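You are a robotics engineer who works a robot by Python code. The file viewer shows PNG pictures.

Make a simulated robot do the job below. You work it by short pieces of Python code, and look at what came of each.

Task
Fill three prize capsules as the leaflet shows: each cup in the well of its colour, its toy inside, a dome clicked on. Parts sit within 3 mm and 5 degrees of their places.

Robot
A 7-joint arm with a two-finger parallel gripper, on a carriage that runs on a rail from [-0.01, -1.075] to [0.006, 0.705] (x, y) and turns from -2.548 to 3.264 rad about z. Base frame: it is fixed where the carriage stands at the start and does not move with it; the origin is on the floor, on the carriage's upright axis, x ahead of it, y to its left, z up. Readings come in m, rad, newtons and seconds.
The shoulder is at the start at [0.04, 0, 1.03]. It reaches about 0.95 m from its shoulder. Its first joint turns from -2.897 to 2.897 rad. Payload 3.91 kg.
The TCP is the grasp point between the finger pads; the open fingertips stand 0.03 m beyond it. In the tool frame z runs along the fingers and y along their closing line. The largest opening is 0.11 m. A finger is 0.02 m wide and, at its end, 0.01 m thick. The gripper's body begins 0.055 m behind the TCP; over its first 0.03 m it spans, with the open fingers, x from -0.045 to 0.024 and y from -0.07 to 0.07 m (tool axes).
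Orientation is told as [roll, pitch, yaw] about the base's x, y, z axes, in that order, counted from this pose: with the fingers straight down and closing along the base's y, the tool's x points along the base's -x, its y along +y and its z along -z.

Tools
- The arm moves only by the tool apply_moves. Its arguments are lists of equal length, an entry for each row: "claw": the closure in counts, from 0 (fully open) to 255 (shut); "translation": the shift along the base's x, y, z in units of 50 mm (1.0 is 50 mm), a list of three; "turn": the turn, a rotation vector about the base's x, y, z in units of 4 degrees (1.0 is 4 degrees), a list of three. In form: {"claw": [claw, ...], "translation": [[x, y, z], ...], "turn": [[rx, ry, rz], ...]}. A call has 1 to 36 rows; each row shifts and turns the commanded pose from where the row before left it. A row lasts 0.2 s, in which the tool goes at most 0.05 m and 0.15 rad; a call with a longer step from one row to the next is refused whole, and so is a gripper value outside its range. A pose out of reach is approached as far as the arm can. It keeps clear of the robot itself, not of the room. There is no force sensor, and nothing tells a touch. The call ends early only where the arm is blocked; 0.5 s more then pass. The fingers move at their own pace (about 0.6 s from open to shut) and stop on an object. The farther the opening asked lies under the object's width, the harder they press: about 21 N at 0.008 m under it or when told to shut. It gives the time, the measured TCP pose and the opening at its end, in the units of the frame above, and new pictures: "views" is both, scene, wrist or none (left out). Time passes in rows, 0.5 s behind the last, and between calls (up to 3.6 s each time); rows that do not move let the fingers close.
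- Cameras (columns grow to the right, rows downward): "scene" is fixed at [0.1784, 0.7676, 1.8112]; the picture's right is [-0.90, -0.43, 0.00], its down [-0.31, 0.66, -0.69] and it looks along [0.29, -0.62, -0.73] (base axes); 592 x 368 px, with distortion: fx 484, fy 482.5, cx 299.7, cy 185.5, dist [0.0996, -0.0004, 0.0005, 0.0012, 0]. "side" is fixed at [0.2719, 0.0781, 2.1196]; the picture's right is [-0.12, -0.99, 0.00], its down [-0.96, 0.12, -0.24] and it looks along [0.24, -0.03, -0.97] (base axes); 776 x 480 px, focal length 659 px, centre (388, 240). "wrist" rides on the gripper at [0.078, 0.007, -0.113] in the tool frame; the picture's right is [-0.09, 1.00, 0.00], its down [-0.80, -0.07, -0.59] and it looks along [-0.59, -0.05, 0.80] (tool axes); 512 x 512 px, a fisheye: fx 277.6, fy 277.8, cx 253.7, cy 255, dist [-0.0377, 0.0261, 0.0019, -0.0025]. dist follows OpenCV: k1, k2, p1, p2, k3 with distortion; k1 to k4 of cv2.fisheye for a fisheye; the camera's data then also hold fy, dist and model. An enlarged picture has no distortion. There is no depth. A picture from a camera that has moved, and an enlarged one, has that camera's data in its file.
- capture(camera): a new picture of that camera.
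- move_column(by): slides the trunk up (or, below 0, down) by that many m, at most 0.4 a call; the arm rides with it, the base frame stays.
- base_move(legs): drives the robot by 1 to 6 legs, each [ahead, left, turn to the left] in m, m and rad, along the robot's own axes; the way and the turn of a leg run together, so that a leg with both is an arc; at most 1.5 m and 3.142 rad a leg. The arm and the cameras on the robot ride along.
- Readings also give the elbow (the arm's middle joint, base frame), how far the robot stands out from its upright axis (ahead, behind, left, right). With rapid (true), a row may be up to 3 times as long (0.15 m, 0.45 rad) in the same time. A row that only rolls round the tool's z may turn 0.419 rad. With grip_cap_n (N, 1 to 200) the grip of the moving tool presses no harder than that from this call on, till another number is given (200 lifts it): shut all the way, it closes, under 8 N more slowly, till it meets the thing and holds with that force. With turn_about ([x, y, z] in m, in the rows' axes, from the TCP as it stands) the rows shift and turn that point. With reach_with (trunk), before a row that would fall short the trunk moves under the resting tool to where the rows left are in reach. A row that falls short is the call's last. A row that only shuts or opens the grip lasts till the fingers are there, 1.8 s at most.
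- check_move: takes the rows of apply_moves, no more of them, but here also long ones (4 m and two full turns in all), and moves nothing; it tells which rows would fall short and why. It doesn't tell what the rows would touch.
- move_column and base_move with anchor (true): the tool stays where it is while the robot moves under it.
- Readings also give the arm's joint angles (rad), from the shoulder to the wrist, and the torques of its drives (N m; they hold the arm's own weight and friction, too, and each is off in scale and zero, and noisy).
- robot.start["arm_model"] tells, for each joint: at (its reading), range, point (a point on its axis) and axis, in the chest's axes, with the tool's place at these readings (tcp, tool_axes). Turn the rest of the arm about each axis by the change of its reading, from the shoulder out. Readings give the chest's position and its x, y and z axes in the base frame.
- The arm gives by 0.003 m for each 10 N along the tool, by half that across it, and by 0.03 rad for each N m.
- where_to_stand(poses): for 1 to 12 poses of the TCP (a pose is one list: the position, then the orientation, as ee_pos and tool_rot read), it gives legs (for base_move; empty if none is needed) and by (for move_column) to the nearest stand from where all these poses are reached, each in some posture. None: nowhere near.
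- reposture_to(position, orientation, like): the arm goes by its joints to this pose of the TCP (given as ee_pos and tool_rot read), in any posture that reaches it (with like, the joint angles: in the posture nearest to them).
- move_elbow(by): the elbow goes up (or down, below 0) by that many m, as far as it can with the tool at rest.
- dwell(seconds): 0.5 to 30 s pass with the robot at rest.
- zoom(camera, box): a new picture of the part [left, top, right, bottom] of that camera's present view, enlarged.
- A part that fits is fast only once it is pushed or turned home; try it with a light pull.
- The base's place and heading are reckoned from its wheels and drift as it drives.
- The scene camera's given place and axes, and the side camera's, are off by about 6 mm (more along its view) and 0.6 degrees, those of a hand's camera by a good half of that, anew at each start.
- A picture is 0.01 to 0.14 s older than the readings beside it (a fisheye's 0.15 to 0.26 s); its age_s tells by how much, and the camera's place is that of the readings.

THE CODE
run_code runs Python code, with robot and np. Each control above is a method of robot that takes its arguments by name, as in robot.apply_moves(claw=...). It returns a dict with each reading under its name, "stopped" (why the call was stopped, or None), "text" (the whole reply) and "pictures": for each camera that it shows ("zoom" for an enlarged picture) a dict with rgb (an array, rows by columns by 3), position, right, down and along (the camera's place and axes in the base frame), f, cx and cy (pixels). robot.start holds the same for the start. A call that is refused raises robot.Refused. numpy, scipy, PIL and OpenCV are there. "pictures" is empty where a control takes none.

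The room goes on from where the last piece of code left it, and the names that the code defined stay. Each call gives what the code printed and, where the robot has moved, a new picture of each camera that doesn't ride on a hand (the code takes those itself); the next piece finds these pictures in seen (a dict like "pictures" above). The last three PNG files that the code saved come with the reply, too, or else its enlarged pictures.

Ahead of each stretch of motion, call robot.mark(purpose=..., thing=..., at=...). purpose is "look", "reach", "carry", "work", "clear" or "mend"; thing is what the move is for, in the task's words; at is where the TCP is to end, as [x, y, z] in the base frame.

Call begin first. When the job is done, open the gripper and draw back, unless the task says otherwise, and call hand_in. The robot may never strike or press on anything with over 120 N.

Request:
begin()

```text
The code runs in /workdir/runs/start0.
time: 0.0
ee_pos: [0.4109, -0.3174, 1.0934]
tool_rot: [-0.001, -0.001, 0.0]
gripper_width: 0.1099
joint angles: [0.649, 0.265, -0.072, 1.658, 0.021, 1.218, -0.726]
joint torques: [-0.14, -15.12, -0.16, -8.01, -0.24, -0.02, -0.11]
elbow: [0.1459, -0.0825, 1.3852]
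trunk travel left (down, up): [-0.475, 0.115]
robot x, y, heading: [0.0026, 0.0048, -0.0]
stands out: [0.465, 0.209, 0.916, 1.286]
chest position: [-0.0006, 0.0001, 1.03]
chest axes: [[1.0, 0.0, 0.0], [0.0, 1.0, 0.0], [0.0, 0.0, 1.0]]
at 0 s; pictures: scene, side
```

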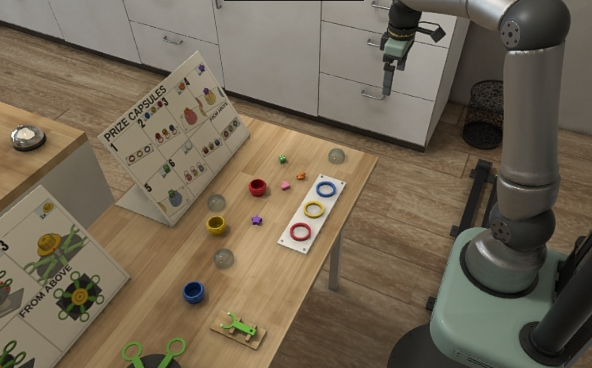

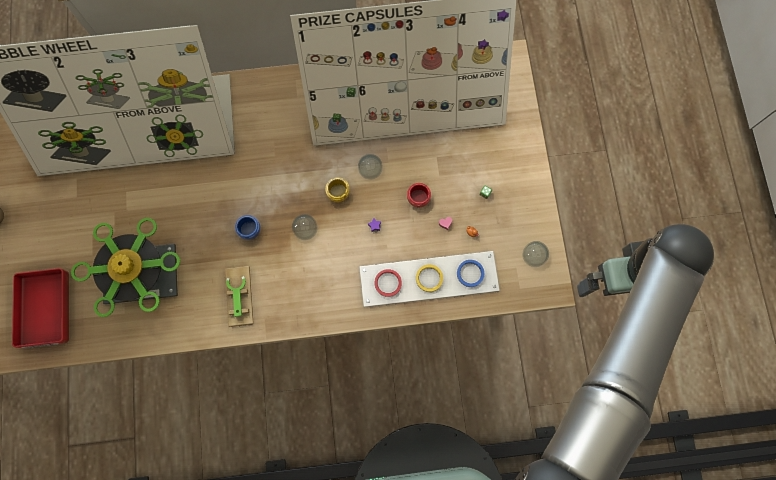

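```python
from PIL import Image
import cv2
print(robot.start.keys())
print(robot.start['arm_model'])
def save(p,name):
    Image.fromarray(np.asarray(p['rgb']).astype(np.uint8)).save(name)
def zm(cam,box,name):
    r=robot.zoom(camera=cam,box=box)
    p=r['pictures']['zoom']
    save(p,name)
    return p
z1=zm('side',[285,0,525,150],'z1.png')
print({k:v for k,v in z1.items() if k!='rgb'}, z1['rgb'].shape)
z2=zm('scene',[90,40,260,230],'z2.png')
z3=zm('side',[320,140,560,320],'z3.png')
```

```text
dict_keys(['stopped', 'text', 'time', 'ee_pos', 'tool_rot', 'gripper_width', 'joint angles', 'joint torques', 'elbow', 'trunk travel left (down, up)', 'robot x, y, heading', 'stands out', 'chest position', 'chest axes', 'pictures', 'arm_model'])
{'at': [0.64961, 0.26546, -0.07191, 1.65824, 0.02007, 1.21859, -0.72606], 'range': [[-2.86234, 2.86234], [-1.46608, 2.05949], [-2.56563, 2.56563], [0.03491, 2.56563], [-2.86234, 2.86234], [-2.00713, 2.00713], [-3.00197, 3.00197]], 'point': [[0.04, 0.0, -0.16], [0.04, 0.0, 0.0], [0.0638, -0.0181, 0.11], [0.1467, -0.0845, 0.3568], [0.2378, -0.1644, 0.3525], [0.4097, -0.3169, 0.2681], [0.4097, -0.3169, 0.1981]], 'axis': [[0.0, 0.0, -1.0], [0.6049, 0.7963, 0.0], [0.2089, -0.1587, 0.965], [0.6586, 0.7523, -0.0188], [0.7019, -0.6232, -0.3449], [0.6639, 0.7478, 0.0], [0.0001, 0.0, -1.0]], 'slides': [False, False, False, False, False, False, False], 'tcp': [0.4097, -0.3169, 0.0631], 'tool_axes': [[-1.0, -0.0001, -0.0001], [-0.0001, 1.0, 0.0], [0.0001, 0.0, -1.0]]}
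{'position': array([0.2719, 0.0781, 2.1196]), 'right': array([-0.1241, -0.9923,  0.    ]), 'down': array([-0.9635,  0.1205, -0.2391]), 'along': array([ 0.2372, -0.0297, -0.971 ]), 'f': 2110.1, 'cx': 333.6, 'cy': 768.0, 'age_s': 0.037} (480, 776, 3)
at 0 s; pictures: z1.png, z2.png, z3.png
```

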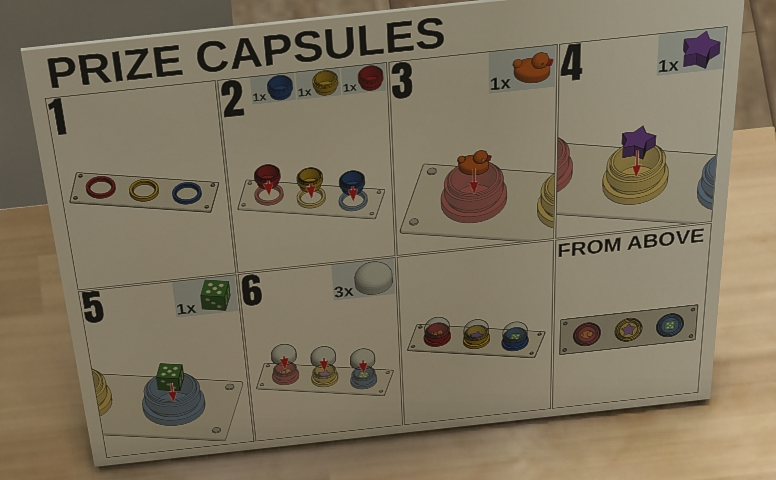

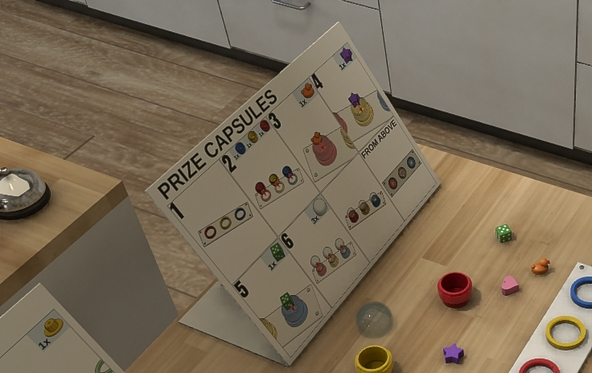

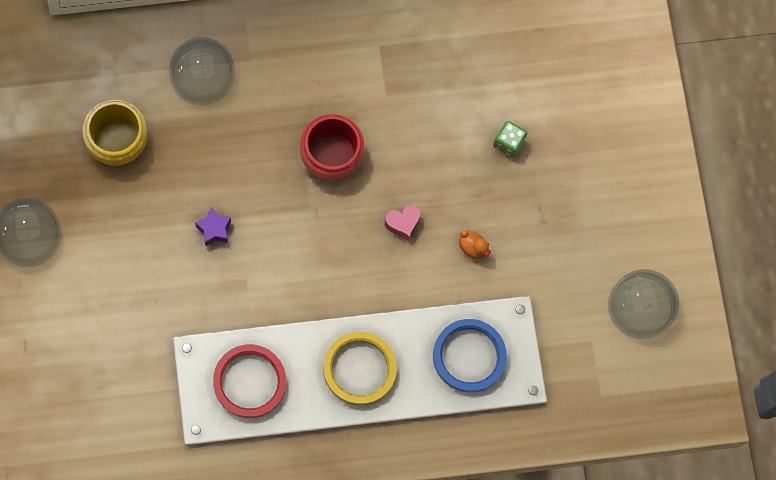

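```python
a=zm('side',[400,10,520,84],'z1.png')
a=zm('side',[400,66,520,140],'z2.png')
a=zm('side',[300,72,420,146],'z3.png')
```

```text
at 0 s; pictures: z1.png, z2.png, z3.png
```

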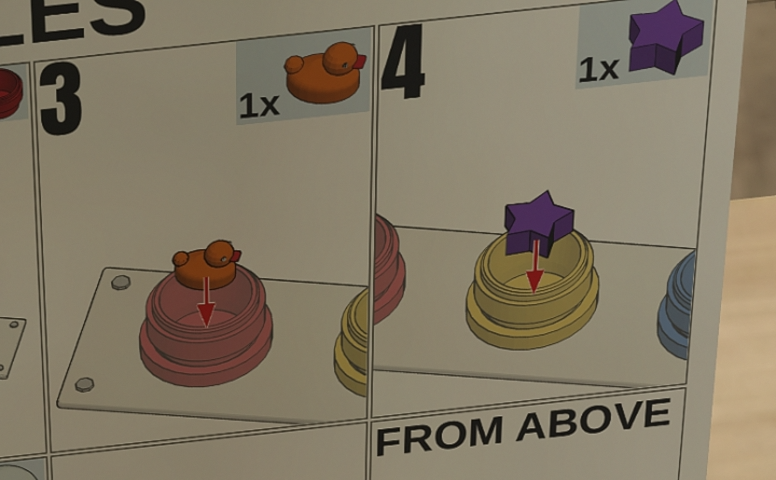

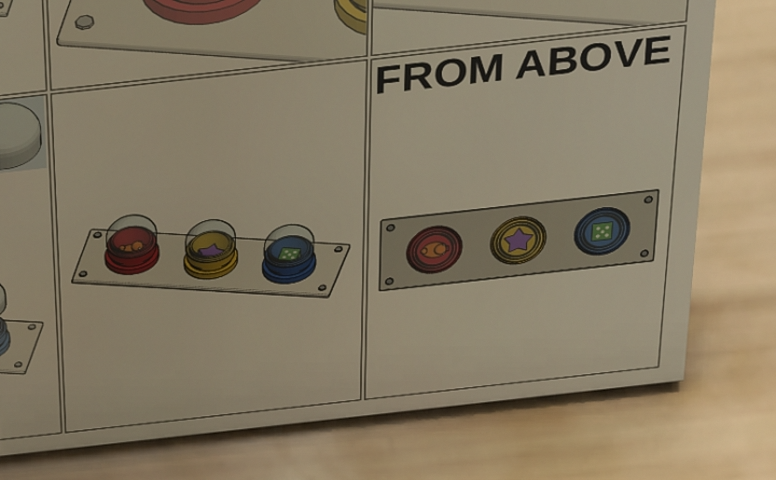

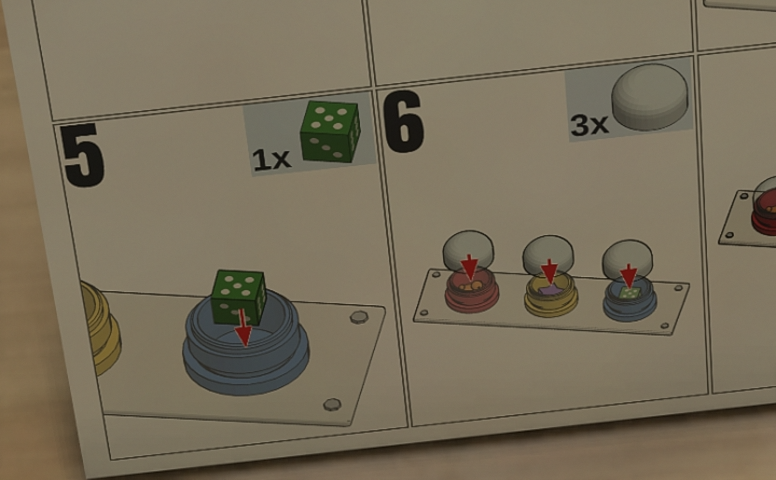

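```python
a=zm('side',[452,84,508,119],'z1.png')
a=zm('side',[348,15,412,75],'z2.png')
a=zm('side',[405,84,461,119],'z3.png')
```

```text
at 0 s; pictures: z1.png, z2.png, z3.png
```

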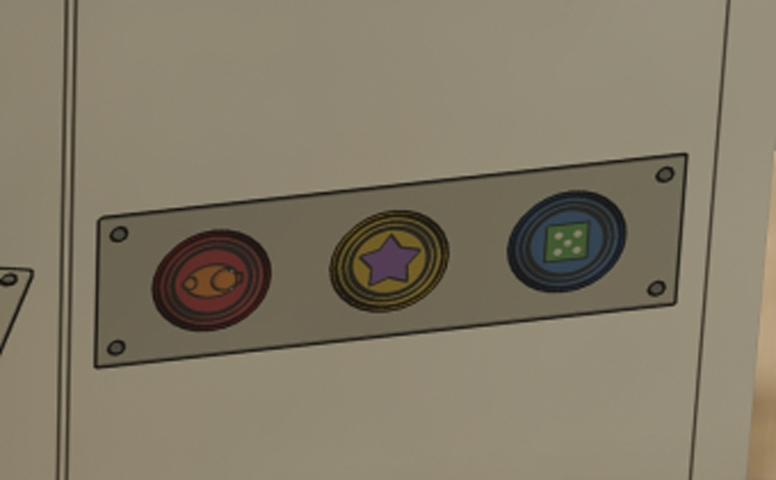

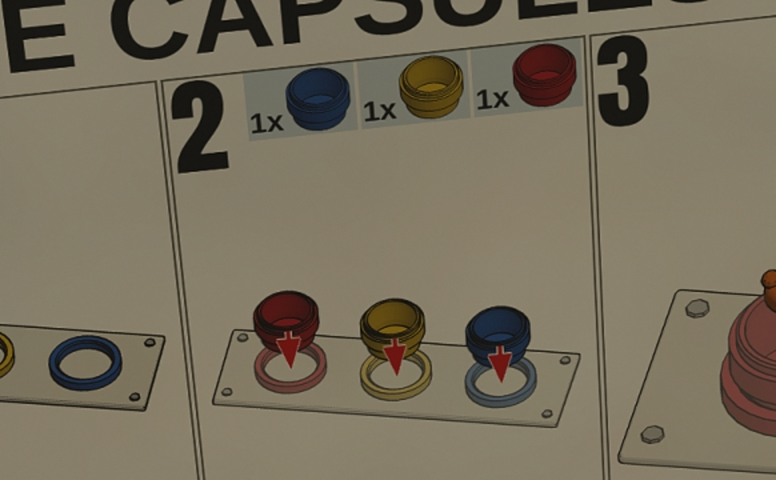

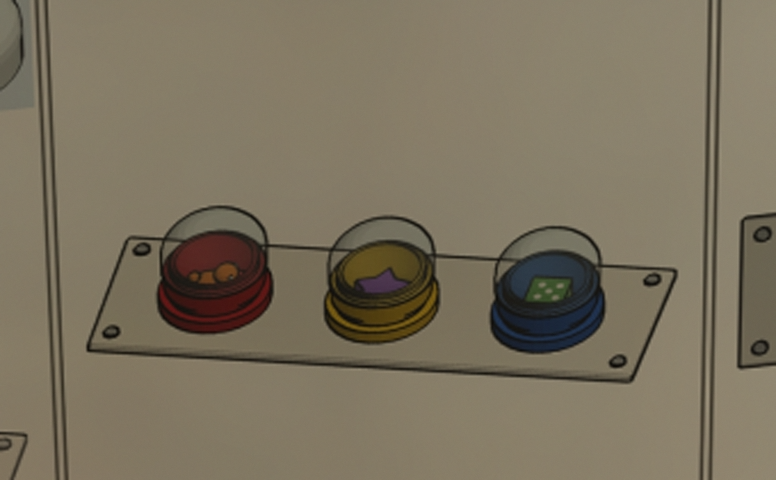

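```python
S1=zm('scene',[235,135,355,210],'z1.png')
S2=zm('scene',[170,180,290,255],'z2.png')
S3=zm('scene',[255,172,375,258],'z3.png')
for p in (S1,S2,S3): print({k:v for k,v in p.items() if k!='rgb'}, p['rgb'].shape)
```

```text
{'position': array([0.1784, 0.7676, 1.8112]), 'right': array([-0.9047, -0.4261,  0.    ]), 'down': array([-0.3097,  0.6574, -0.6869]), 'along': array([ 0.2927, -0.6214, -0.7267]), 'f': 2391.8, 'cx': 319.1, 'cy': 250.9, 'age_s': 0.032} (373, 592, 3)
{'position': array([0.1784, 0.7676, 1.8112]), 'right': array([-0.9047, -0.4261,  0.    ]), 'down': array([-0.3097,  0.6574, -0.6869]), 'along': array([ 0.2927, -0.6214, -0.7267]), 'f': 2404.5, 'cx': 640.2, 'cy': 27.4, 'age_s': 0.032} (373, 592, 3)
{'position': array([0.1784, 0.7676, 1.8112]), 'right': array([-0.9047, -0.4261,  0.    ]), 'down': array([-0.3097,  0.6574, -0.6869]), 'along': array([ 0.2927, -0.6214, -0.7267]), 'f': 2098.5, 'cx': 230.0, 'cy': 58.5, 'age_s': 0.032} (373, 592, 3)
at 0 s; pictures: z1.png, z2.png, z3.png
```

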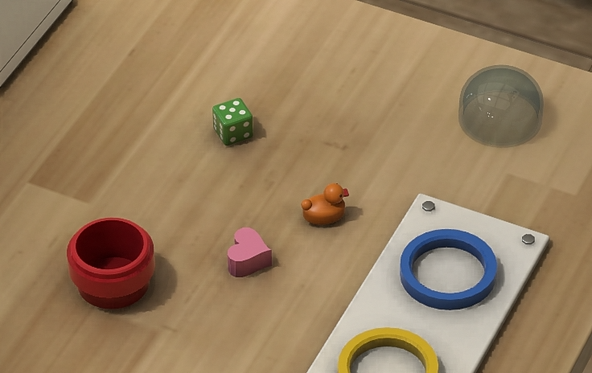

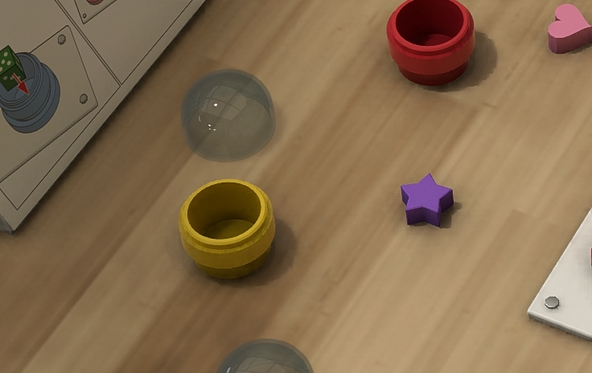

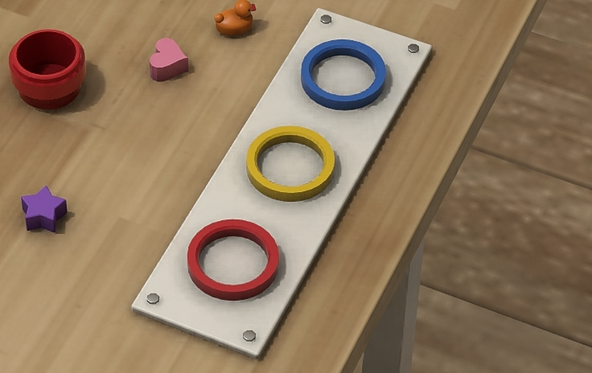

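```python
r=robot.capture(camera='wrist'); W0=r['pictures']['wrist']; save(W0,'w0.png')
print({k:v for k,v in W0.items() if k!='rgb'})
print(r['text'])
def ray(p,u,v):
    R=np.array([p['right'],p['down'],p['along']]).T
    fx=p['f']; fy=p.get('fy',fx)
    if p.get('dist') is not None:
        K=np.array([[fx,0,p['cx']],[0,fy,p['cy']],[0,0,1.]])
        pts=np.array([[[u,v]]],float)
        if 'fish' in str(p.get('model','')):
            x,y=cv2.fisheye.undistortPoints(pts,K,np.array(p['dist'],float)[:4])[0,0]
        else:
            x,y=cv2.undistortPoints(pts,K,np.array(p['dist'],float))[0,0]
    else:
        x=(u-p['cx'])/fx; y=(v-p['cy'])/fy
    d=R@np.array([x,y,1.]); return np.array(p['position'],float), d/np.linalg.norm(d)
def onz(p,u,v,z):
    o,d=ray(p,u,v); return o+d*(z-o[2])/d[2]
def tri(obs):
    A=np.zeros((3,3)); b=np.zeros(3); rs=[]
    for p,u,v in obs:
        o,d=ray(p,u,v); M=np.eye(3)-np.outer(d,d); A+=M; b+=M@o; rs.append((o,M))
    X=np.linalg.solve(A,b); return X,[np.linalg.norm(M@(X-o)) for o,M in rs]
np.set_printoptions(precision=4,suppress=True)
for n,a,b in [('b1',(186.5,348),(152.5,298.5)),('b2',(195.5,429.5),(249,335.5)),('b3',(519.5,309),(326,19)),('b4',(533,390.5),(413.5,48))]:
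    print(n,tri([(z3,*a),(S3,*b)]))
print('die',tri([(z3,510,136),(S1,231,108)]))
print('star',tri([(z3,213,226),(S2,427,194)]))
print('redcup',tri([(z3,332,144),(S1,110,245)]))
print('yelcup',tri([(z3,115,128),(S2,227,208)]))
```

```text
{'position': array([ 0.3324, -0.3115,  1.2051]), 'right': array([ 8.88e-02,  9.96e-01, -4.00e-04]), 'down': array([ 0.8014, -0.0712,  0.5939]), 'along': array([ 0.5915, -0.0531, -0.8046]), 'f': 277.6, 'cx': 253.7, 'cy': 255.0, 'fy': 277.8, 'dist': array([-0.0377,  0.0261,  0.0019, -0.0025]), 'model': 'fisheye', 'age_s': 0.211}
taken
b1 (array([0.5429, 0.0944, 0.7899]), [np.float64(0.004131442095944622), np.float64(0.004131442095944461)])
b2 (array([0.4788, 0.0947, 0.7905]), [np.float64(0.0037992234385426198), np.float64(0.0037992234385424823)])
b3 (array([ 0.5409, -0.1646,  0.793 ]), [np.float64(0.004235961458877637), np.float64(0.004235961458877437)])
b4 (array([ 0.4768, -0.1646,  0.7931]), [np.float64(0.004402011546926221), np.float64(0.004402011546926125)])
die (array([ 0.677 , -0.1765,  0.8077]), [np.float64(0.005334245097069101), np.float64(0.00533424509706899)])
star (array([0.6347, 0.0626, 0.7971]), [np.float64(0.003816803021397389), np.float64(0.0038168030213973003)])
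redcup (array([ 0.6846, -0.0366,  0.8162]), [np.float64(0.004807735239795286), np.float64(0.004807735239795382)])
yelcup (array([0.7177, 0.1293, 0.8157]), [np.float64(0.0038666269963498687), np.float64(0.0038666269963498786)])
at 0 s; pictures: w0.png
```

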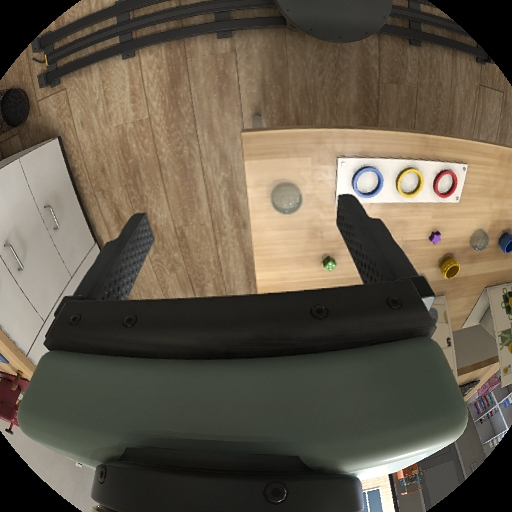

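```python
WA=zm('wrist',[325,110,485,270],'z1.png')
WB=zm('wrist',[400,195,512,307],'z2.png')
WC=zm('wrist',[255,165,375,285],'z3.png')
for p in (WA,WB,WC): print({k:v for k,v in p.items() if k!='rgb'}, p['rgb'].shape)
```

```text
{'position': array([ 0.3324, -0.3115,  1.2051]), 'right': array([ 0.0888,  0.996 , -0.0004]), 'down': array([ 0.8014, -0.0712,  0.5939]), 'along': array([ 0.5915, -0.0531, -0.8046]), 'f': 491.0, 'cx': -129.7, 'cy': 438.9, 'age_s': 0.211} (512, 512, 3)
{'position': array([ 0.3324, -0.3115,  1.2051]), 'right': array([ 0.0888,  0.996 , -0.0004]), 'down': array([ 0.8014, -0.0712,  0.5939]), 'along': array([ 0.5915, -0.0531, -0.8046]), 'f': 619.8, 'cx': -364.9, 'cy': 269.9, 'age_s': 0.211} (512, 512, 3)
{'position': array([ 0.3324, -0.3115,  1.2051]), 'right': array([ 0.0888,  0.996 , -0.0004]), 'down': array([ 0.8014, -0.0712,  0.5939]), 'along': array([ 0.5915, -0.0531, -0.8046]), 'f': 1051.8, 'cx': -5.2, 'cy': 386.0, 'age_s': 0.211} (512, 512, 3)
at 0 s; pictures: z1.png, z2.png, z3.png
```

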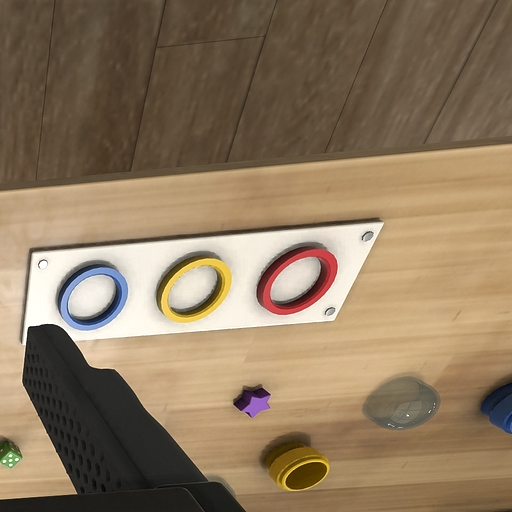

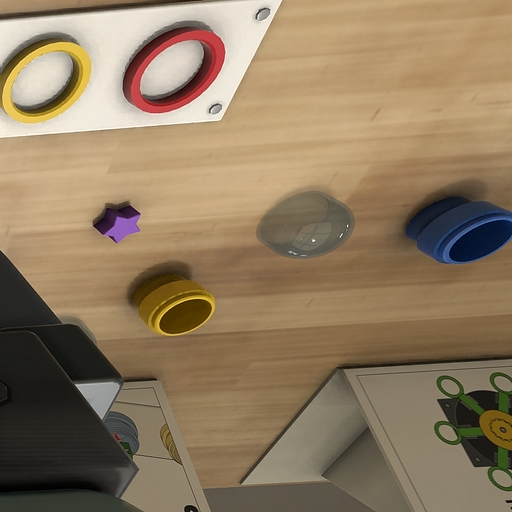

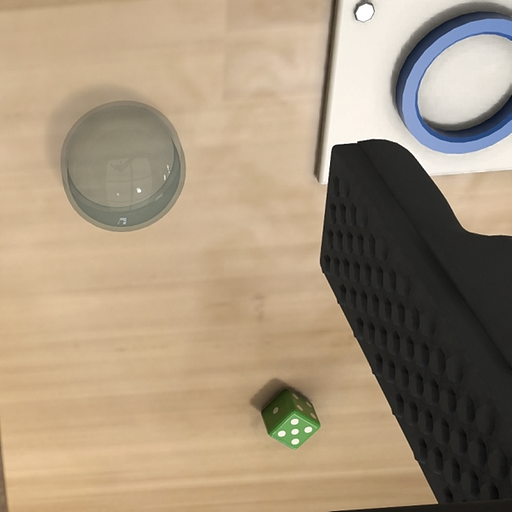

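```python
def zc(cam,u,v,w,name=None):
    asp={'side':480/776,'scene':368/592,'wrist':1.0}[cam]
    r=robot.zoom(camera=cam,box=[u-w/2,v-w*asp/2,u+w/2,v+w*asp/2])
    p=r['pictures']['zoom']; p['cam']=cam
    if name: save(p,name)
    return p
Z={}
Z['sc_red']=zc('scene',258,187,48,'z1.png')
Z['sc_blue']=zc('scene',194,292,48,'z2.png')
Z['sc_d3']=zc('scene',336,156,48,'z3.png')
for k,p in Z.items(): print(k,p['f'],p['cx'],p['cy'],p['rgb'].shape)
```

```text
sc_red 5977.5 810.4 168.0 (373, 592, 3)
sc_blue 6037.2 1602.6 -1133.4 (373, 592, 3)
sc_d3 5987.4 -152.5 552.3 (373, 592, 3)
at 0 s; pictures: z1.png, z2.png, z3.png
```

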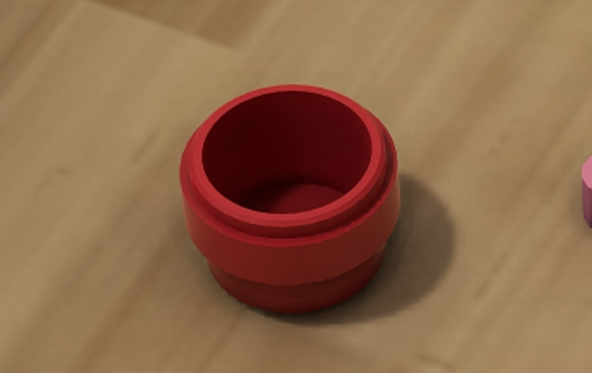

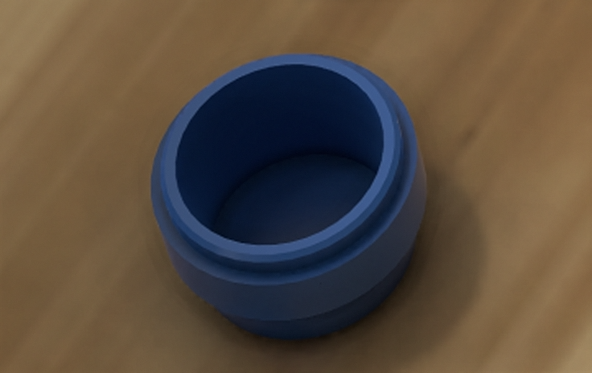

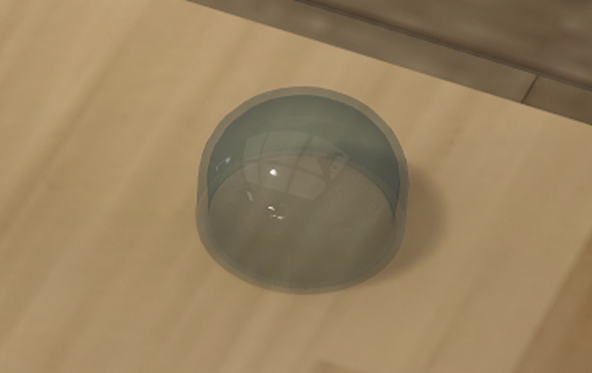

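```python
def proj(p,X):
    X=np.atleast_2d(X).astype(float)
    R=np.array([p['right'],p['down'],p['along']])
    c=(X-np.array(p['position']))@R.T
    fx=p['f']; fy=p.get('fy',fx)
    x=c[:,0]/c[:,2]; y=c[:,1]/c[:,2]
    if p.get('dist') is not None:
        d=np.array(p['dist'],float)
        if 'fish' in str(p.get('model','')):
            r=np.hypot(c[:,0],c[:,1]); th=np.arctan2(r,c[:,2])
            td=th*(1+d[0]*th**2+d[1]*th**4+d[2]*th**6+d[3]*th**8)
            x=td*c[:,0]/np.maximum(r,1e-12); y=td*c[:,1]/np.maximum(r,1e-12)
        else:
            r2=x*x+y*y; k=1+d[0]*r2+d[1]*r2*r2+d[4]*r2**3
            x,y=x*k+2*d[2]*x*y+d[3]*(r2+2*x*x), y*k+d[2]*(r2+2*y*y)+2*d[3]*x*y
    return np.c_[fx*x+p['cx'],fy*y+p['cy']]
Z['sd_rackL']=zc('side',392,283,90,'z1.png')
Z['sd_rackR']=zc('side',466,273,90,'z2.png')
Z['sd_toys']=zc('side',458,211,110,'z3.png')
```

```text
at 0 s; pictures: z1.png, z2.png, z3.png
```

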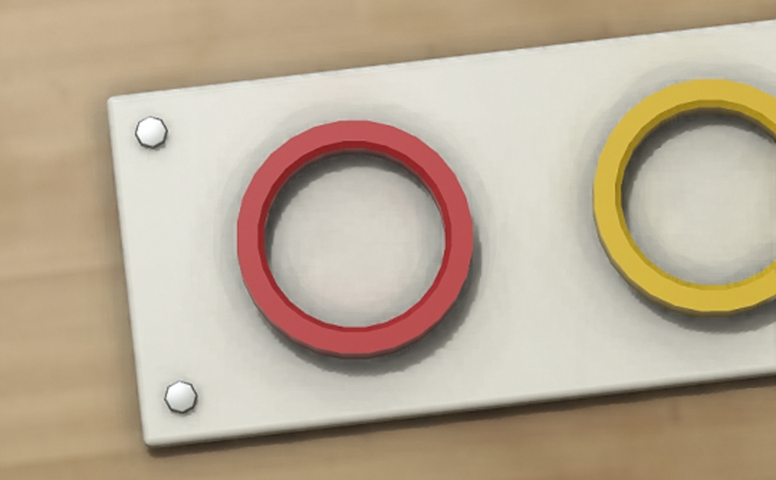

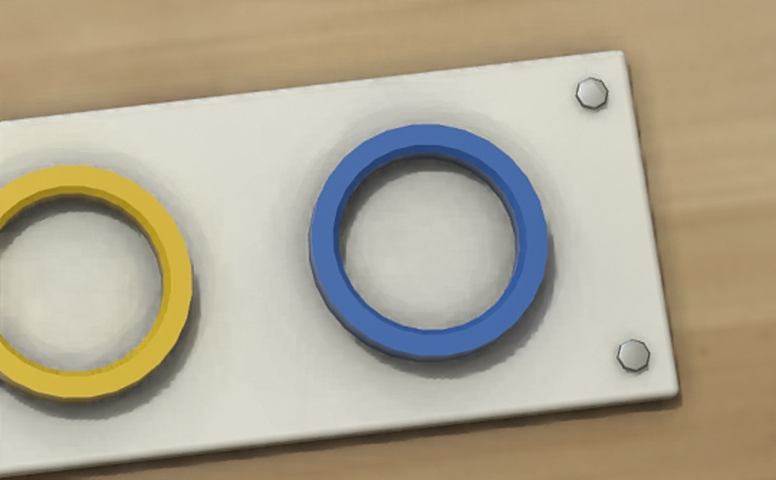

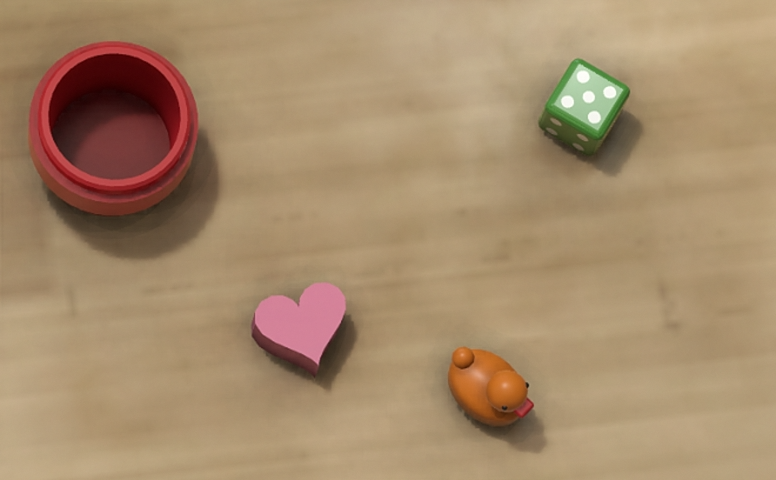

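```python
Z['sc_rackL']=zc('scene',300,232,72,'z1.png')
Z['sc_rackR']=zc('scene',326,192,72,'z2.png')
Z['sc_toys']=zc('scene',288,171,72,'z3.png')
```

```text
at 0 s; pictures: z1.png, z2.png, z3.png
```

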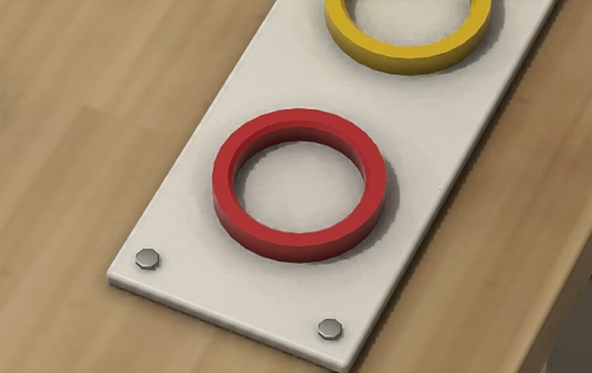

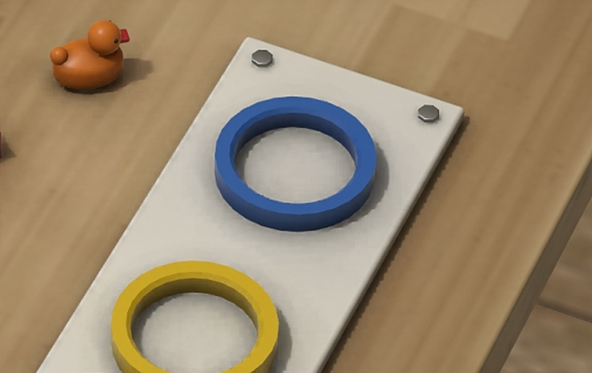

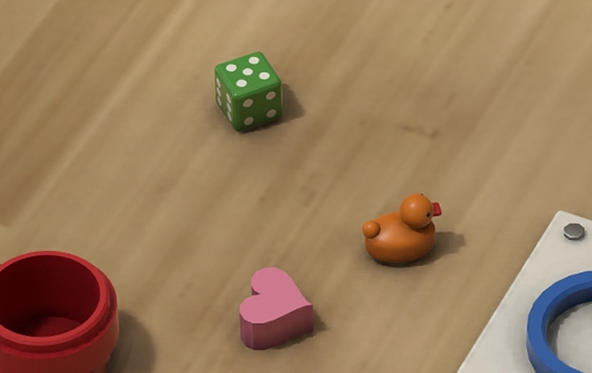

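```python
Z['w0_rackL']=zc('wrist',437,184,72,'z1.png')
Z['w0_rackR']=zc('wrist',363,181,64,'z2.png')
Z['w0_star']=zc('wrist',444,253,64,'z3.png')
```

```text
at 0 s; pictures: z1.png, z2.png, z3.png
```

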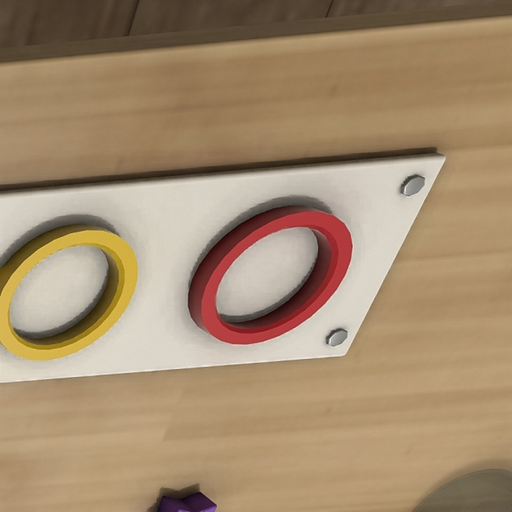

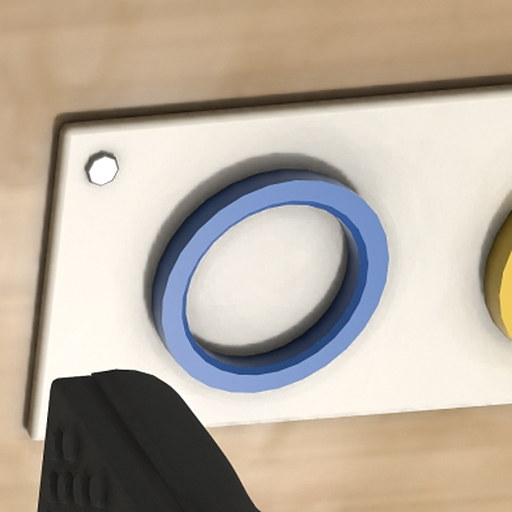

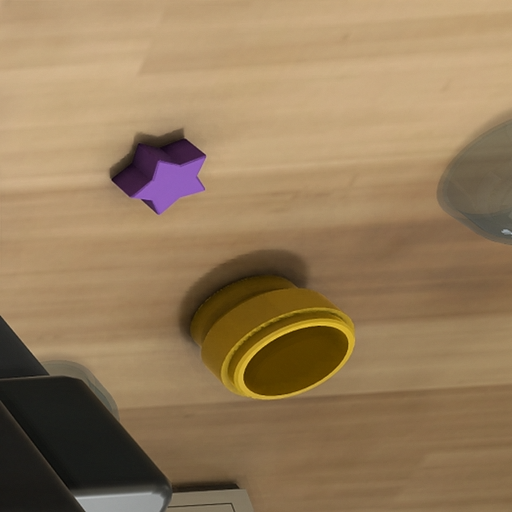

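```python
Z['sd_star']=zc('side',358,207,110,'z1.png')
Z['sc_star']=zc('scene',237,222,80,'z2.png')
Z['sd_blue']=zc('side',276,227,110,'z3.png')
Z['sd_d2']=zc('side',356,176,90)
Z['sd_d3']=zc('side',536,253,90)
Z['sc_d1']=zc('scene',223,258,48)
Z['sc_d2']=zc('scene',216,203,48)
Z['sc_yel']=zc('scene',217,226,48)
Z['w0_die']=zc('wrist',329,263,48)
Z['w0_d3']=zc('wrist',287,198,56)
```

```text
at 0 s; pictures: z1.png, z2.png, z3.png
```

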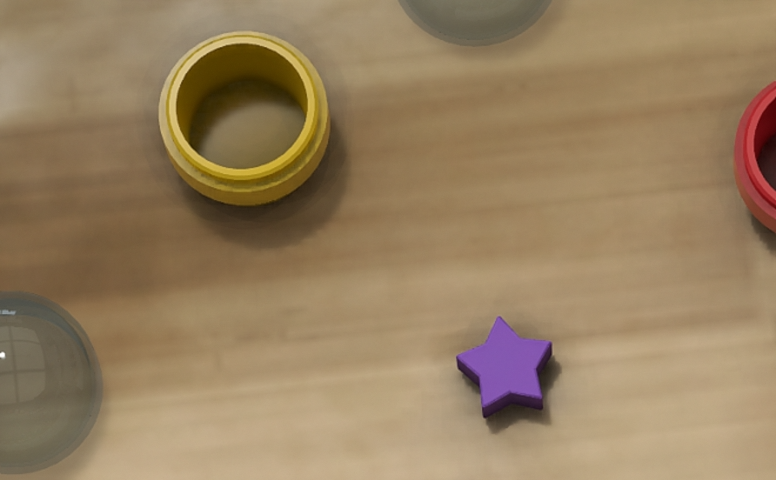

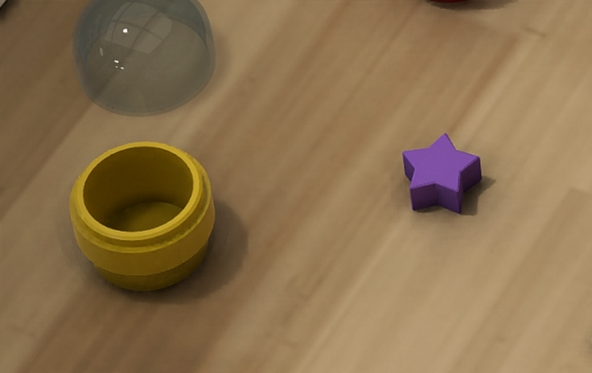

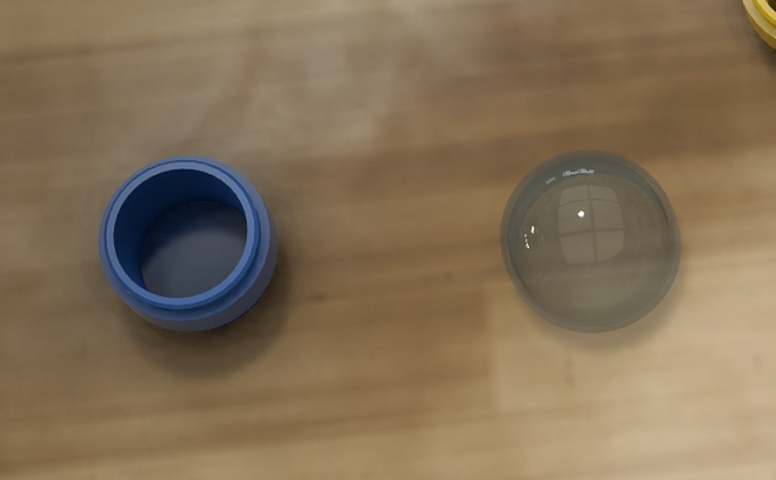

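```python
from scipy.optimize import least_squares
from scipy.spatial.transform import Rotation as Rot
for p in (WA,WB,WC,W0): p['cam']='wrist'
CAL={'side':np.zeros(6),'scene':np.zeros(6),'wrist':np.zeros(6)}
def corr(p,cal=None):
    c=(cal or CAL)[p['cam']]
    R=np.array([p['right'],p['down'],p['along']],float).T
    U,_,Vt=np.linalg.svd(R); R=U@Vt
    q=dict(p); q['position']=np.array(p['position'])+R@c[:3]
    R2=R@Rot.from_rotvec(c[3:]).as_matrix()
    q['right'],q['down'],q['along']=R2.T
    return q
def blob(p,u,v,r=9,bright=True):
    g=p['rgb'].astype(float); g=g[...,0]+g[...,2]
    u0,v0=int(round(u)),int(round(v)); w=g[v0-r:v0+r+1,u0-r:u0+r+1]
    t=(w.max()+np.median(w))/2; m=(w>t).astype(np.uint8)
    n,l=cv2.connectedComponents(m); k=l[r,r]; yy,xx=np.nonzero(l==k)
    return u0-r+xx.mean(), v0-r+yy.mean()
OBS=[ # name, pic, u, v
('b1',Z['sd_rackL'],151,132),('b2',Z['sd_rackL'],180.5,397),('b3',Z['sd_rackR'],592,93.5),('b4',Z['sd_rackR'],633.5,355.5),
('b1',Z['sc_rackL'],147.3,257.5),('b2',Z['sc_rackL'],330,328),('b3',Z['sc_rackR'],262,57.5),('b4',Z['sc_rackR'],428.5,112.5),
('b1',Z['w0_rackL'],338,338),('b2',Z['w0_rackL'],414.5,185.5),('b4',Z['w0_rackR'],102,169.5),
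('die',Z['sd_toys'],*blob(Z['sd_toys'],588.5,97)),('die',Z['sc_toys'],*blob(Z['sc_toys'],247.5,71.5)),('die',WC,*blob(WC,295,431.5,5)),
('s1',Z['sd_star'],499,316.5),('s2',Z['sd_star'],551.5,342),('s3',Z['sd_star'],542.5,399.5),('s4',Z['sd_star'],483,408),('s5',Z['sd_star'],456.5,357),
('s1',Z['sc_star'],402.5,152),('s2',Z['sc_star'],446,133),('s3',Z['sc_star'],480.5,157.5),('s4',Z['sc_star'],458.5,191),('s5',Z['sc_star'],410,187.5),
('s1',Z['w0_star'],159,214),('s2',Z['w0_star'],130,196.5),('s3',Z['w0_star'],159,160.5),('s4',Z['w0_star'],206,155.5),('s5',Z['w0_star'],205.5,189.5),
]
def bundle(OBS,extra=None,verbose=True):
    names=sorted({o[0] for o in OBS}); X0=[]
    for n in names:
        X0.append(tri([(corr(p),u,v) for m,p,u,v in OBS if m==n])[0])
    cams=['side','scene','wrist']
    x0=np.r_[np.concatenate([CAL[c] for c in cams]),np.ravel(X0)]
    def f(x,ret=False):
        cal={c:x[6*i:6*i+6] for i,c in enumerate(cams)}
        P={n:x[18+3*i:21+3*i] for i,n in enumerate(names)}
        res=[];det=[]
        for n,p,u,v in OBS:
            q=corr(p,cal); e=proj(q,P[n])[0]-[u,v]
            d=(P[n]-q['position'])@q['along']
            e=e*d/q['f']; det.append((n,p['cam'],e*1000))
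            res+=list(e/0.00025)
        for c in cams:
            s=1 if c!='wrist' else .55
            res+=list(cal[c][:3]/(np.array([.004,.004,.007])*s))+list(cal[c][3:]/(.007*s))
        zb=[P[k][2] for k in ('b1','b2','b3','b4')]; res+=list((zb-np.mean(zb))/0.0001)
        zb=[P[k][2] for k in ('s1','s2','s3','s4','s5')]; res+=list((zb-np.mean(zb))/0.0001)
        if ret: return cal,P,det
        return np.array(res)
    s=least_squares(f,x0,x_scale=0.001)
    cal,P,det=f(s.x,True)
    if verbose:
        for d in det: print(d[0],d[1],d[2].round(2),end=' | ')
        print(); print(cal); print(P)
    return cal,P
cal,P=bundle(OBS); CAL.update(cal)
```

```text
b1 side [ 0.03 -0.  ] | b2 side [-0.06  0.06] | b3 side [-0.05 -0.01] | b4 side [ 0.05 -0.1 ] | b1 scene [ 0.12 -0.05] | b2 scene [0.1  0.12] | b3 scene [ 0.03 -0.05] | b4 scene [-0.06  0.1 ] | b1 wrist [0.12 0.15] | b2 wrist [-0.1   0.14] | b4 wrist [-0.04 -0.11] | die side [0.08 0.06] | die scene [-0.03  0.07] | die wrist [0.03 0.07] | s1 side [-0.1   0.04] | s2 side [0.05 0.18] | s3 side [-0.12 -0.05] | s4 side [ 0.1  -0.07] | s5 side [ 0.02 -0.11] | s1 scene [ 0.13 -0.11] | s2 scene [-0.11 -0.16] | s3 scene [-0.16 -0.2 ] | s4 scene [-0.08  0.1 ] | s5 scene [0.09 0.18] | s1 wrist [0.05 0.14] | s2 wrist [0.08 0.07] | s3 wrist [-0.07 -0.35] | s4 wrist [-0.01 -0.12] | s5 wrist [-0.05  0.01] | 
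{'side': array([ 0.0008, -0.0008, -0.0058,  0.002 ,  0.0046, -0.0003]), 'scene': array([ 0.0044, -0.0007,  0.0003, -0.002 ,  0.0025,  0.0032]), 'wrist': array([ 0.0011,  0.0003,  0.0036, -0.0025, -0.0008,  0.0025])}
{'b1': array([0.5433, 0.0862, 0.7798]), 'b2': array([0.4784, 0.0868, 0.7798]), 'b3': array([ 0.5415, -0.177 ,  0.7798]), 'b4': array([ 0.4768, -0.1766,  0.7798]), 'die': array([ 0.6802, -0.191 ,  0.792 ]), 's1': array([0.6522, 0.0538, 0.7851]), 's2': array([0.6423, 0.039 , 0.7851]), 's3': array([0.6252, 0.044 , 0.7851]), 's4': array([0.6248, 0.0617, 0.7851]), 's5': array([0.6415, 0.0677, 0.7851])}
at 0 s; pictures: none, as the robot has not moved
```

```python
from scipy.ndimage import map_coordinates, gaussian_filter
def circ(c,r,n=90,a0=0,a1=2*np.pi):
    a=np.linspace(a0,a1,n,endpoint=False)
    return np.c_[c[0]+r*np.cos(a),c[1]+r*np.sin(a),np.full(n,c[2])]
def overlay(p,curves,name,scale=1,gain=1.0,docorr=True):
    q=corr(p) if docorr else p
    im=np.clip(255*(p['rgb']/255.)**(1/gain),0,255).astype(np.uint8).copy()
    if scale!=1: im=cv2.resize(im,None,fx=scale,fy=scale,interpolation=cv2.INTER_CUBIC)
    cols=[(0,255,0),(255,255,255),(0,255,255),(255,0,255),(255,128,0),(0,0,0)]
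    for i,C in enumerate(curves):
        uv=(proj(q,C)+.5)*scale-.5
        for u,v in uv:
            if abs(u)<5000 and abs(v)<5000: cv2.circle(im,(int(round(u)),int(round(v))),1 if len(C)>10 else 2,cols[i%6],-1)
    if name: Image.fromarray(im).save(name)
    return im
def edges(p,c,r,wmm=1.0,n=90,a0=0,a1=2*np.pi,minq=3):
    q=corr(p); img=gaussian_filter(np.sqrt(p['rgb'].astype(float))*16,(1,1,0))
    P0=proj(q,circ(c,r,n,a0,a1)); P1=proj(q,circ(c,r,n,a0+.01,a1+.01))
    T=P1-P0; N=np.c_[T[:,1],-T[:,0]]; N/=np.linalg.norm(N,axis=1)[:,None]
    d=np.linalg.norm(np.array(c)-q['position']); w=wmm*1e-3*q['f']/((np.array(c)-q['position'])@q['along'])
    s=np.arange(-w-1,w+1.01,.25); out=[]
    H,W=img.shape[:2]
    for p0,nn in zip(P0,N):
        pts=p0+s[:,None]*nn
        if pts.min()<1 or pts[:,0].max()>W-2 or pts[:,1].max()>H-2: continue
        pr=np.array([map_coordinates(img[...,k],[pts[:,1],pts[:,0]],order=1) for k in range(3)])
        g=np.linalg.norm(pr[:,4:]-pr[:,:-4],axis=0); k=np.argmax(g)
        if g[k]>minq and 0<k<len(g)-1: out.append(pts[k+2])
    return np.array(out)
def rays(q,uv):
    R=np.array([q['right'],q['down'],q['along']]).T
    if q.get('dist') is not None:
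        return np.array([ray(q,*a)[1] for a in uv])
    d=np.c_[(uv[:,0]-q['cx'])/q['f'],(uv[:,1]-q['cy'])/q['f'],np.ones(len(uv))]@R.T
    return d/np.linalg.norm(d,axis=1)[:,None]
def circres(q,E,c,r):
    d=rays(q,E); X=q['position']+d*((c[2]-q['position'][2])/d[:,2])[:,None]
    return np.hypot(X[:,0]-c[0],X[:,1]-c[1])-r
def fitcirc(pics,c,r,ws=(2,1,.6),fixz=False,fixr=False,**kw):
    x=np.r_[c,r].astype(float)
    for w in ws:
        Es=[edges(p,x[:3],x[3],w,**kw) for p in pics]; qs=[corr(p) for p in pics]
        xx=x.copy()
        def f(y):
            res=[circres(q,E,y[:3],y[3])/2e-4 for q,E in zip(qs,Es) if len(E)]
            res.append([(y[2]-c[2])*(1e6 if fixz else 0),(y[3]-r)*(1e6 if fixr else 0)])
            return np.concatenate(res)
        s=least_squares(f,x,loss='cauchy',x_scale=1e-3); x=s.x
    return x,np.median(abs(s.fun))*.2,[len(E) for E in Es],Es
G={}
def show(n,r): print(n,r[0].round(5),round(r[1],3),r[2])
c0=tri([(corr(Z['sd_toys']),114,115),(corr(Z['sc_red']),287,153)])[0]
r=fitcirc([Z['sd_toys'],Z['sc_red']],c0,.018); show('red in',r); G['red']=r[0]
c0=tri([(corr(Z['sd_star']),242,106),(corr(Z['sc_star']),138,189)])[0]
r=fitcirc([Z['sd_star'],Z['sc_yel'],Z['w0_star']],c0,.019); show('yel in',r); G['yel']=r[0]
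c0=tri([(corr(Z['sd_blue']),180,233),(corr(Z['sc_blue']),280,154)])[0]
r=fitcirc([Z['sd_blue'],Z['sc_blue']],c0,.019); show('blue in',r); G['blue']=r[0]
c0=tri([(corr(Z['sd_rackL']),355,237),(corr(Z['sc_rackL']),299,177)])[0]; print(c0)
r=fitcirc([Z['sd_rackL'],Z['sc_rackL'],Z['w0_rackL']],c0,.0285,ws=(1,.6,.6)); show('well red out',r); G['wr']=r[0]
c0=tri([(corr(Z['sd_rackR']),430,241),(corr(Z['sc_rackR']),296,155)])[0]; print(c0)
r=fitcirc([Z['sd_rackR'],Z['sc_rackR'],Z['w0_rackR']],c0,.0285,ws=(1,.6,.6)); show('well blue out',r); G['wb']=r[0]
overlay(Z['sc_red'],[circ(G['red'][:3],G['red'][3])],'z1.png',2,1.5)
overlay(Z['sc_rackL'],[circ(G['wr'][:3],G['wr'][3])],'z2.png',2)
overlay(Z['w0_star'],[circ(G['yel'][:3],G['yel'][3])],'z3.png',2)
```

```text
red in [ 0.6876 -0.047   0.8052  0.0196] 0.045 [90, 90]
yel in [0.7213 0.1223 0.8041 0.0196] 0.114 [90, 90, 90]
blue in [0.6622 0.3179 0.8039 0.0196] 0.071 [90, 90]
[0.5106 0.0408 0.7864]
well red out [0.5107 0.0409 0.787  0.0282] 0.09 [88, 90, 89]
[ 0.5091 -0.1313  0.7872]
well blue out [ 0.5095 -0.1311  0.7875  0.0283] 0.072 [85, 90, 88]
at 0 s; pictures: z1.png, z2.png, z3.png
```

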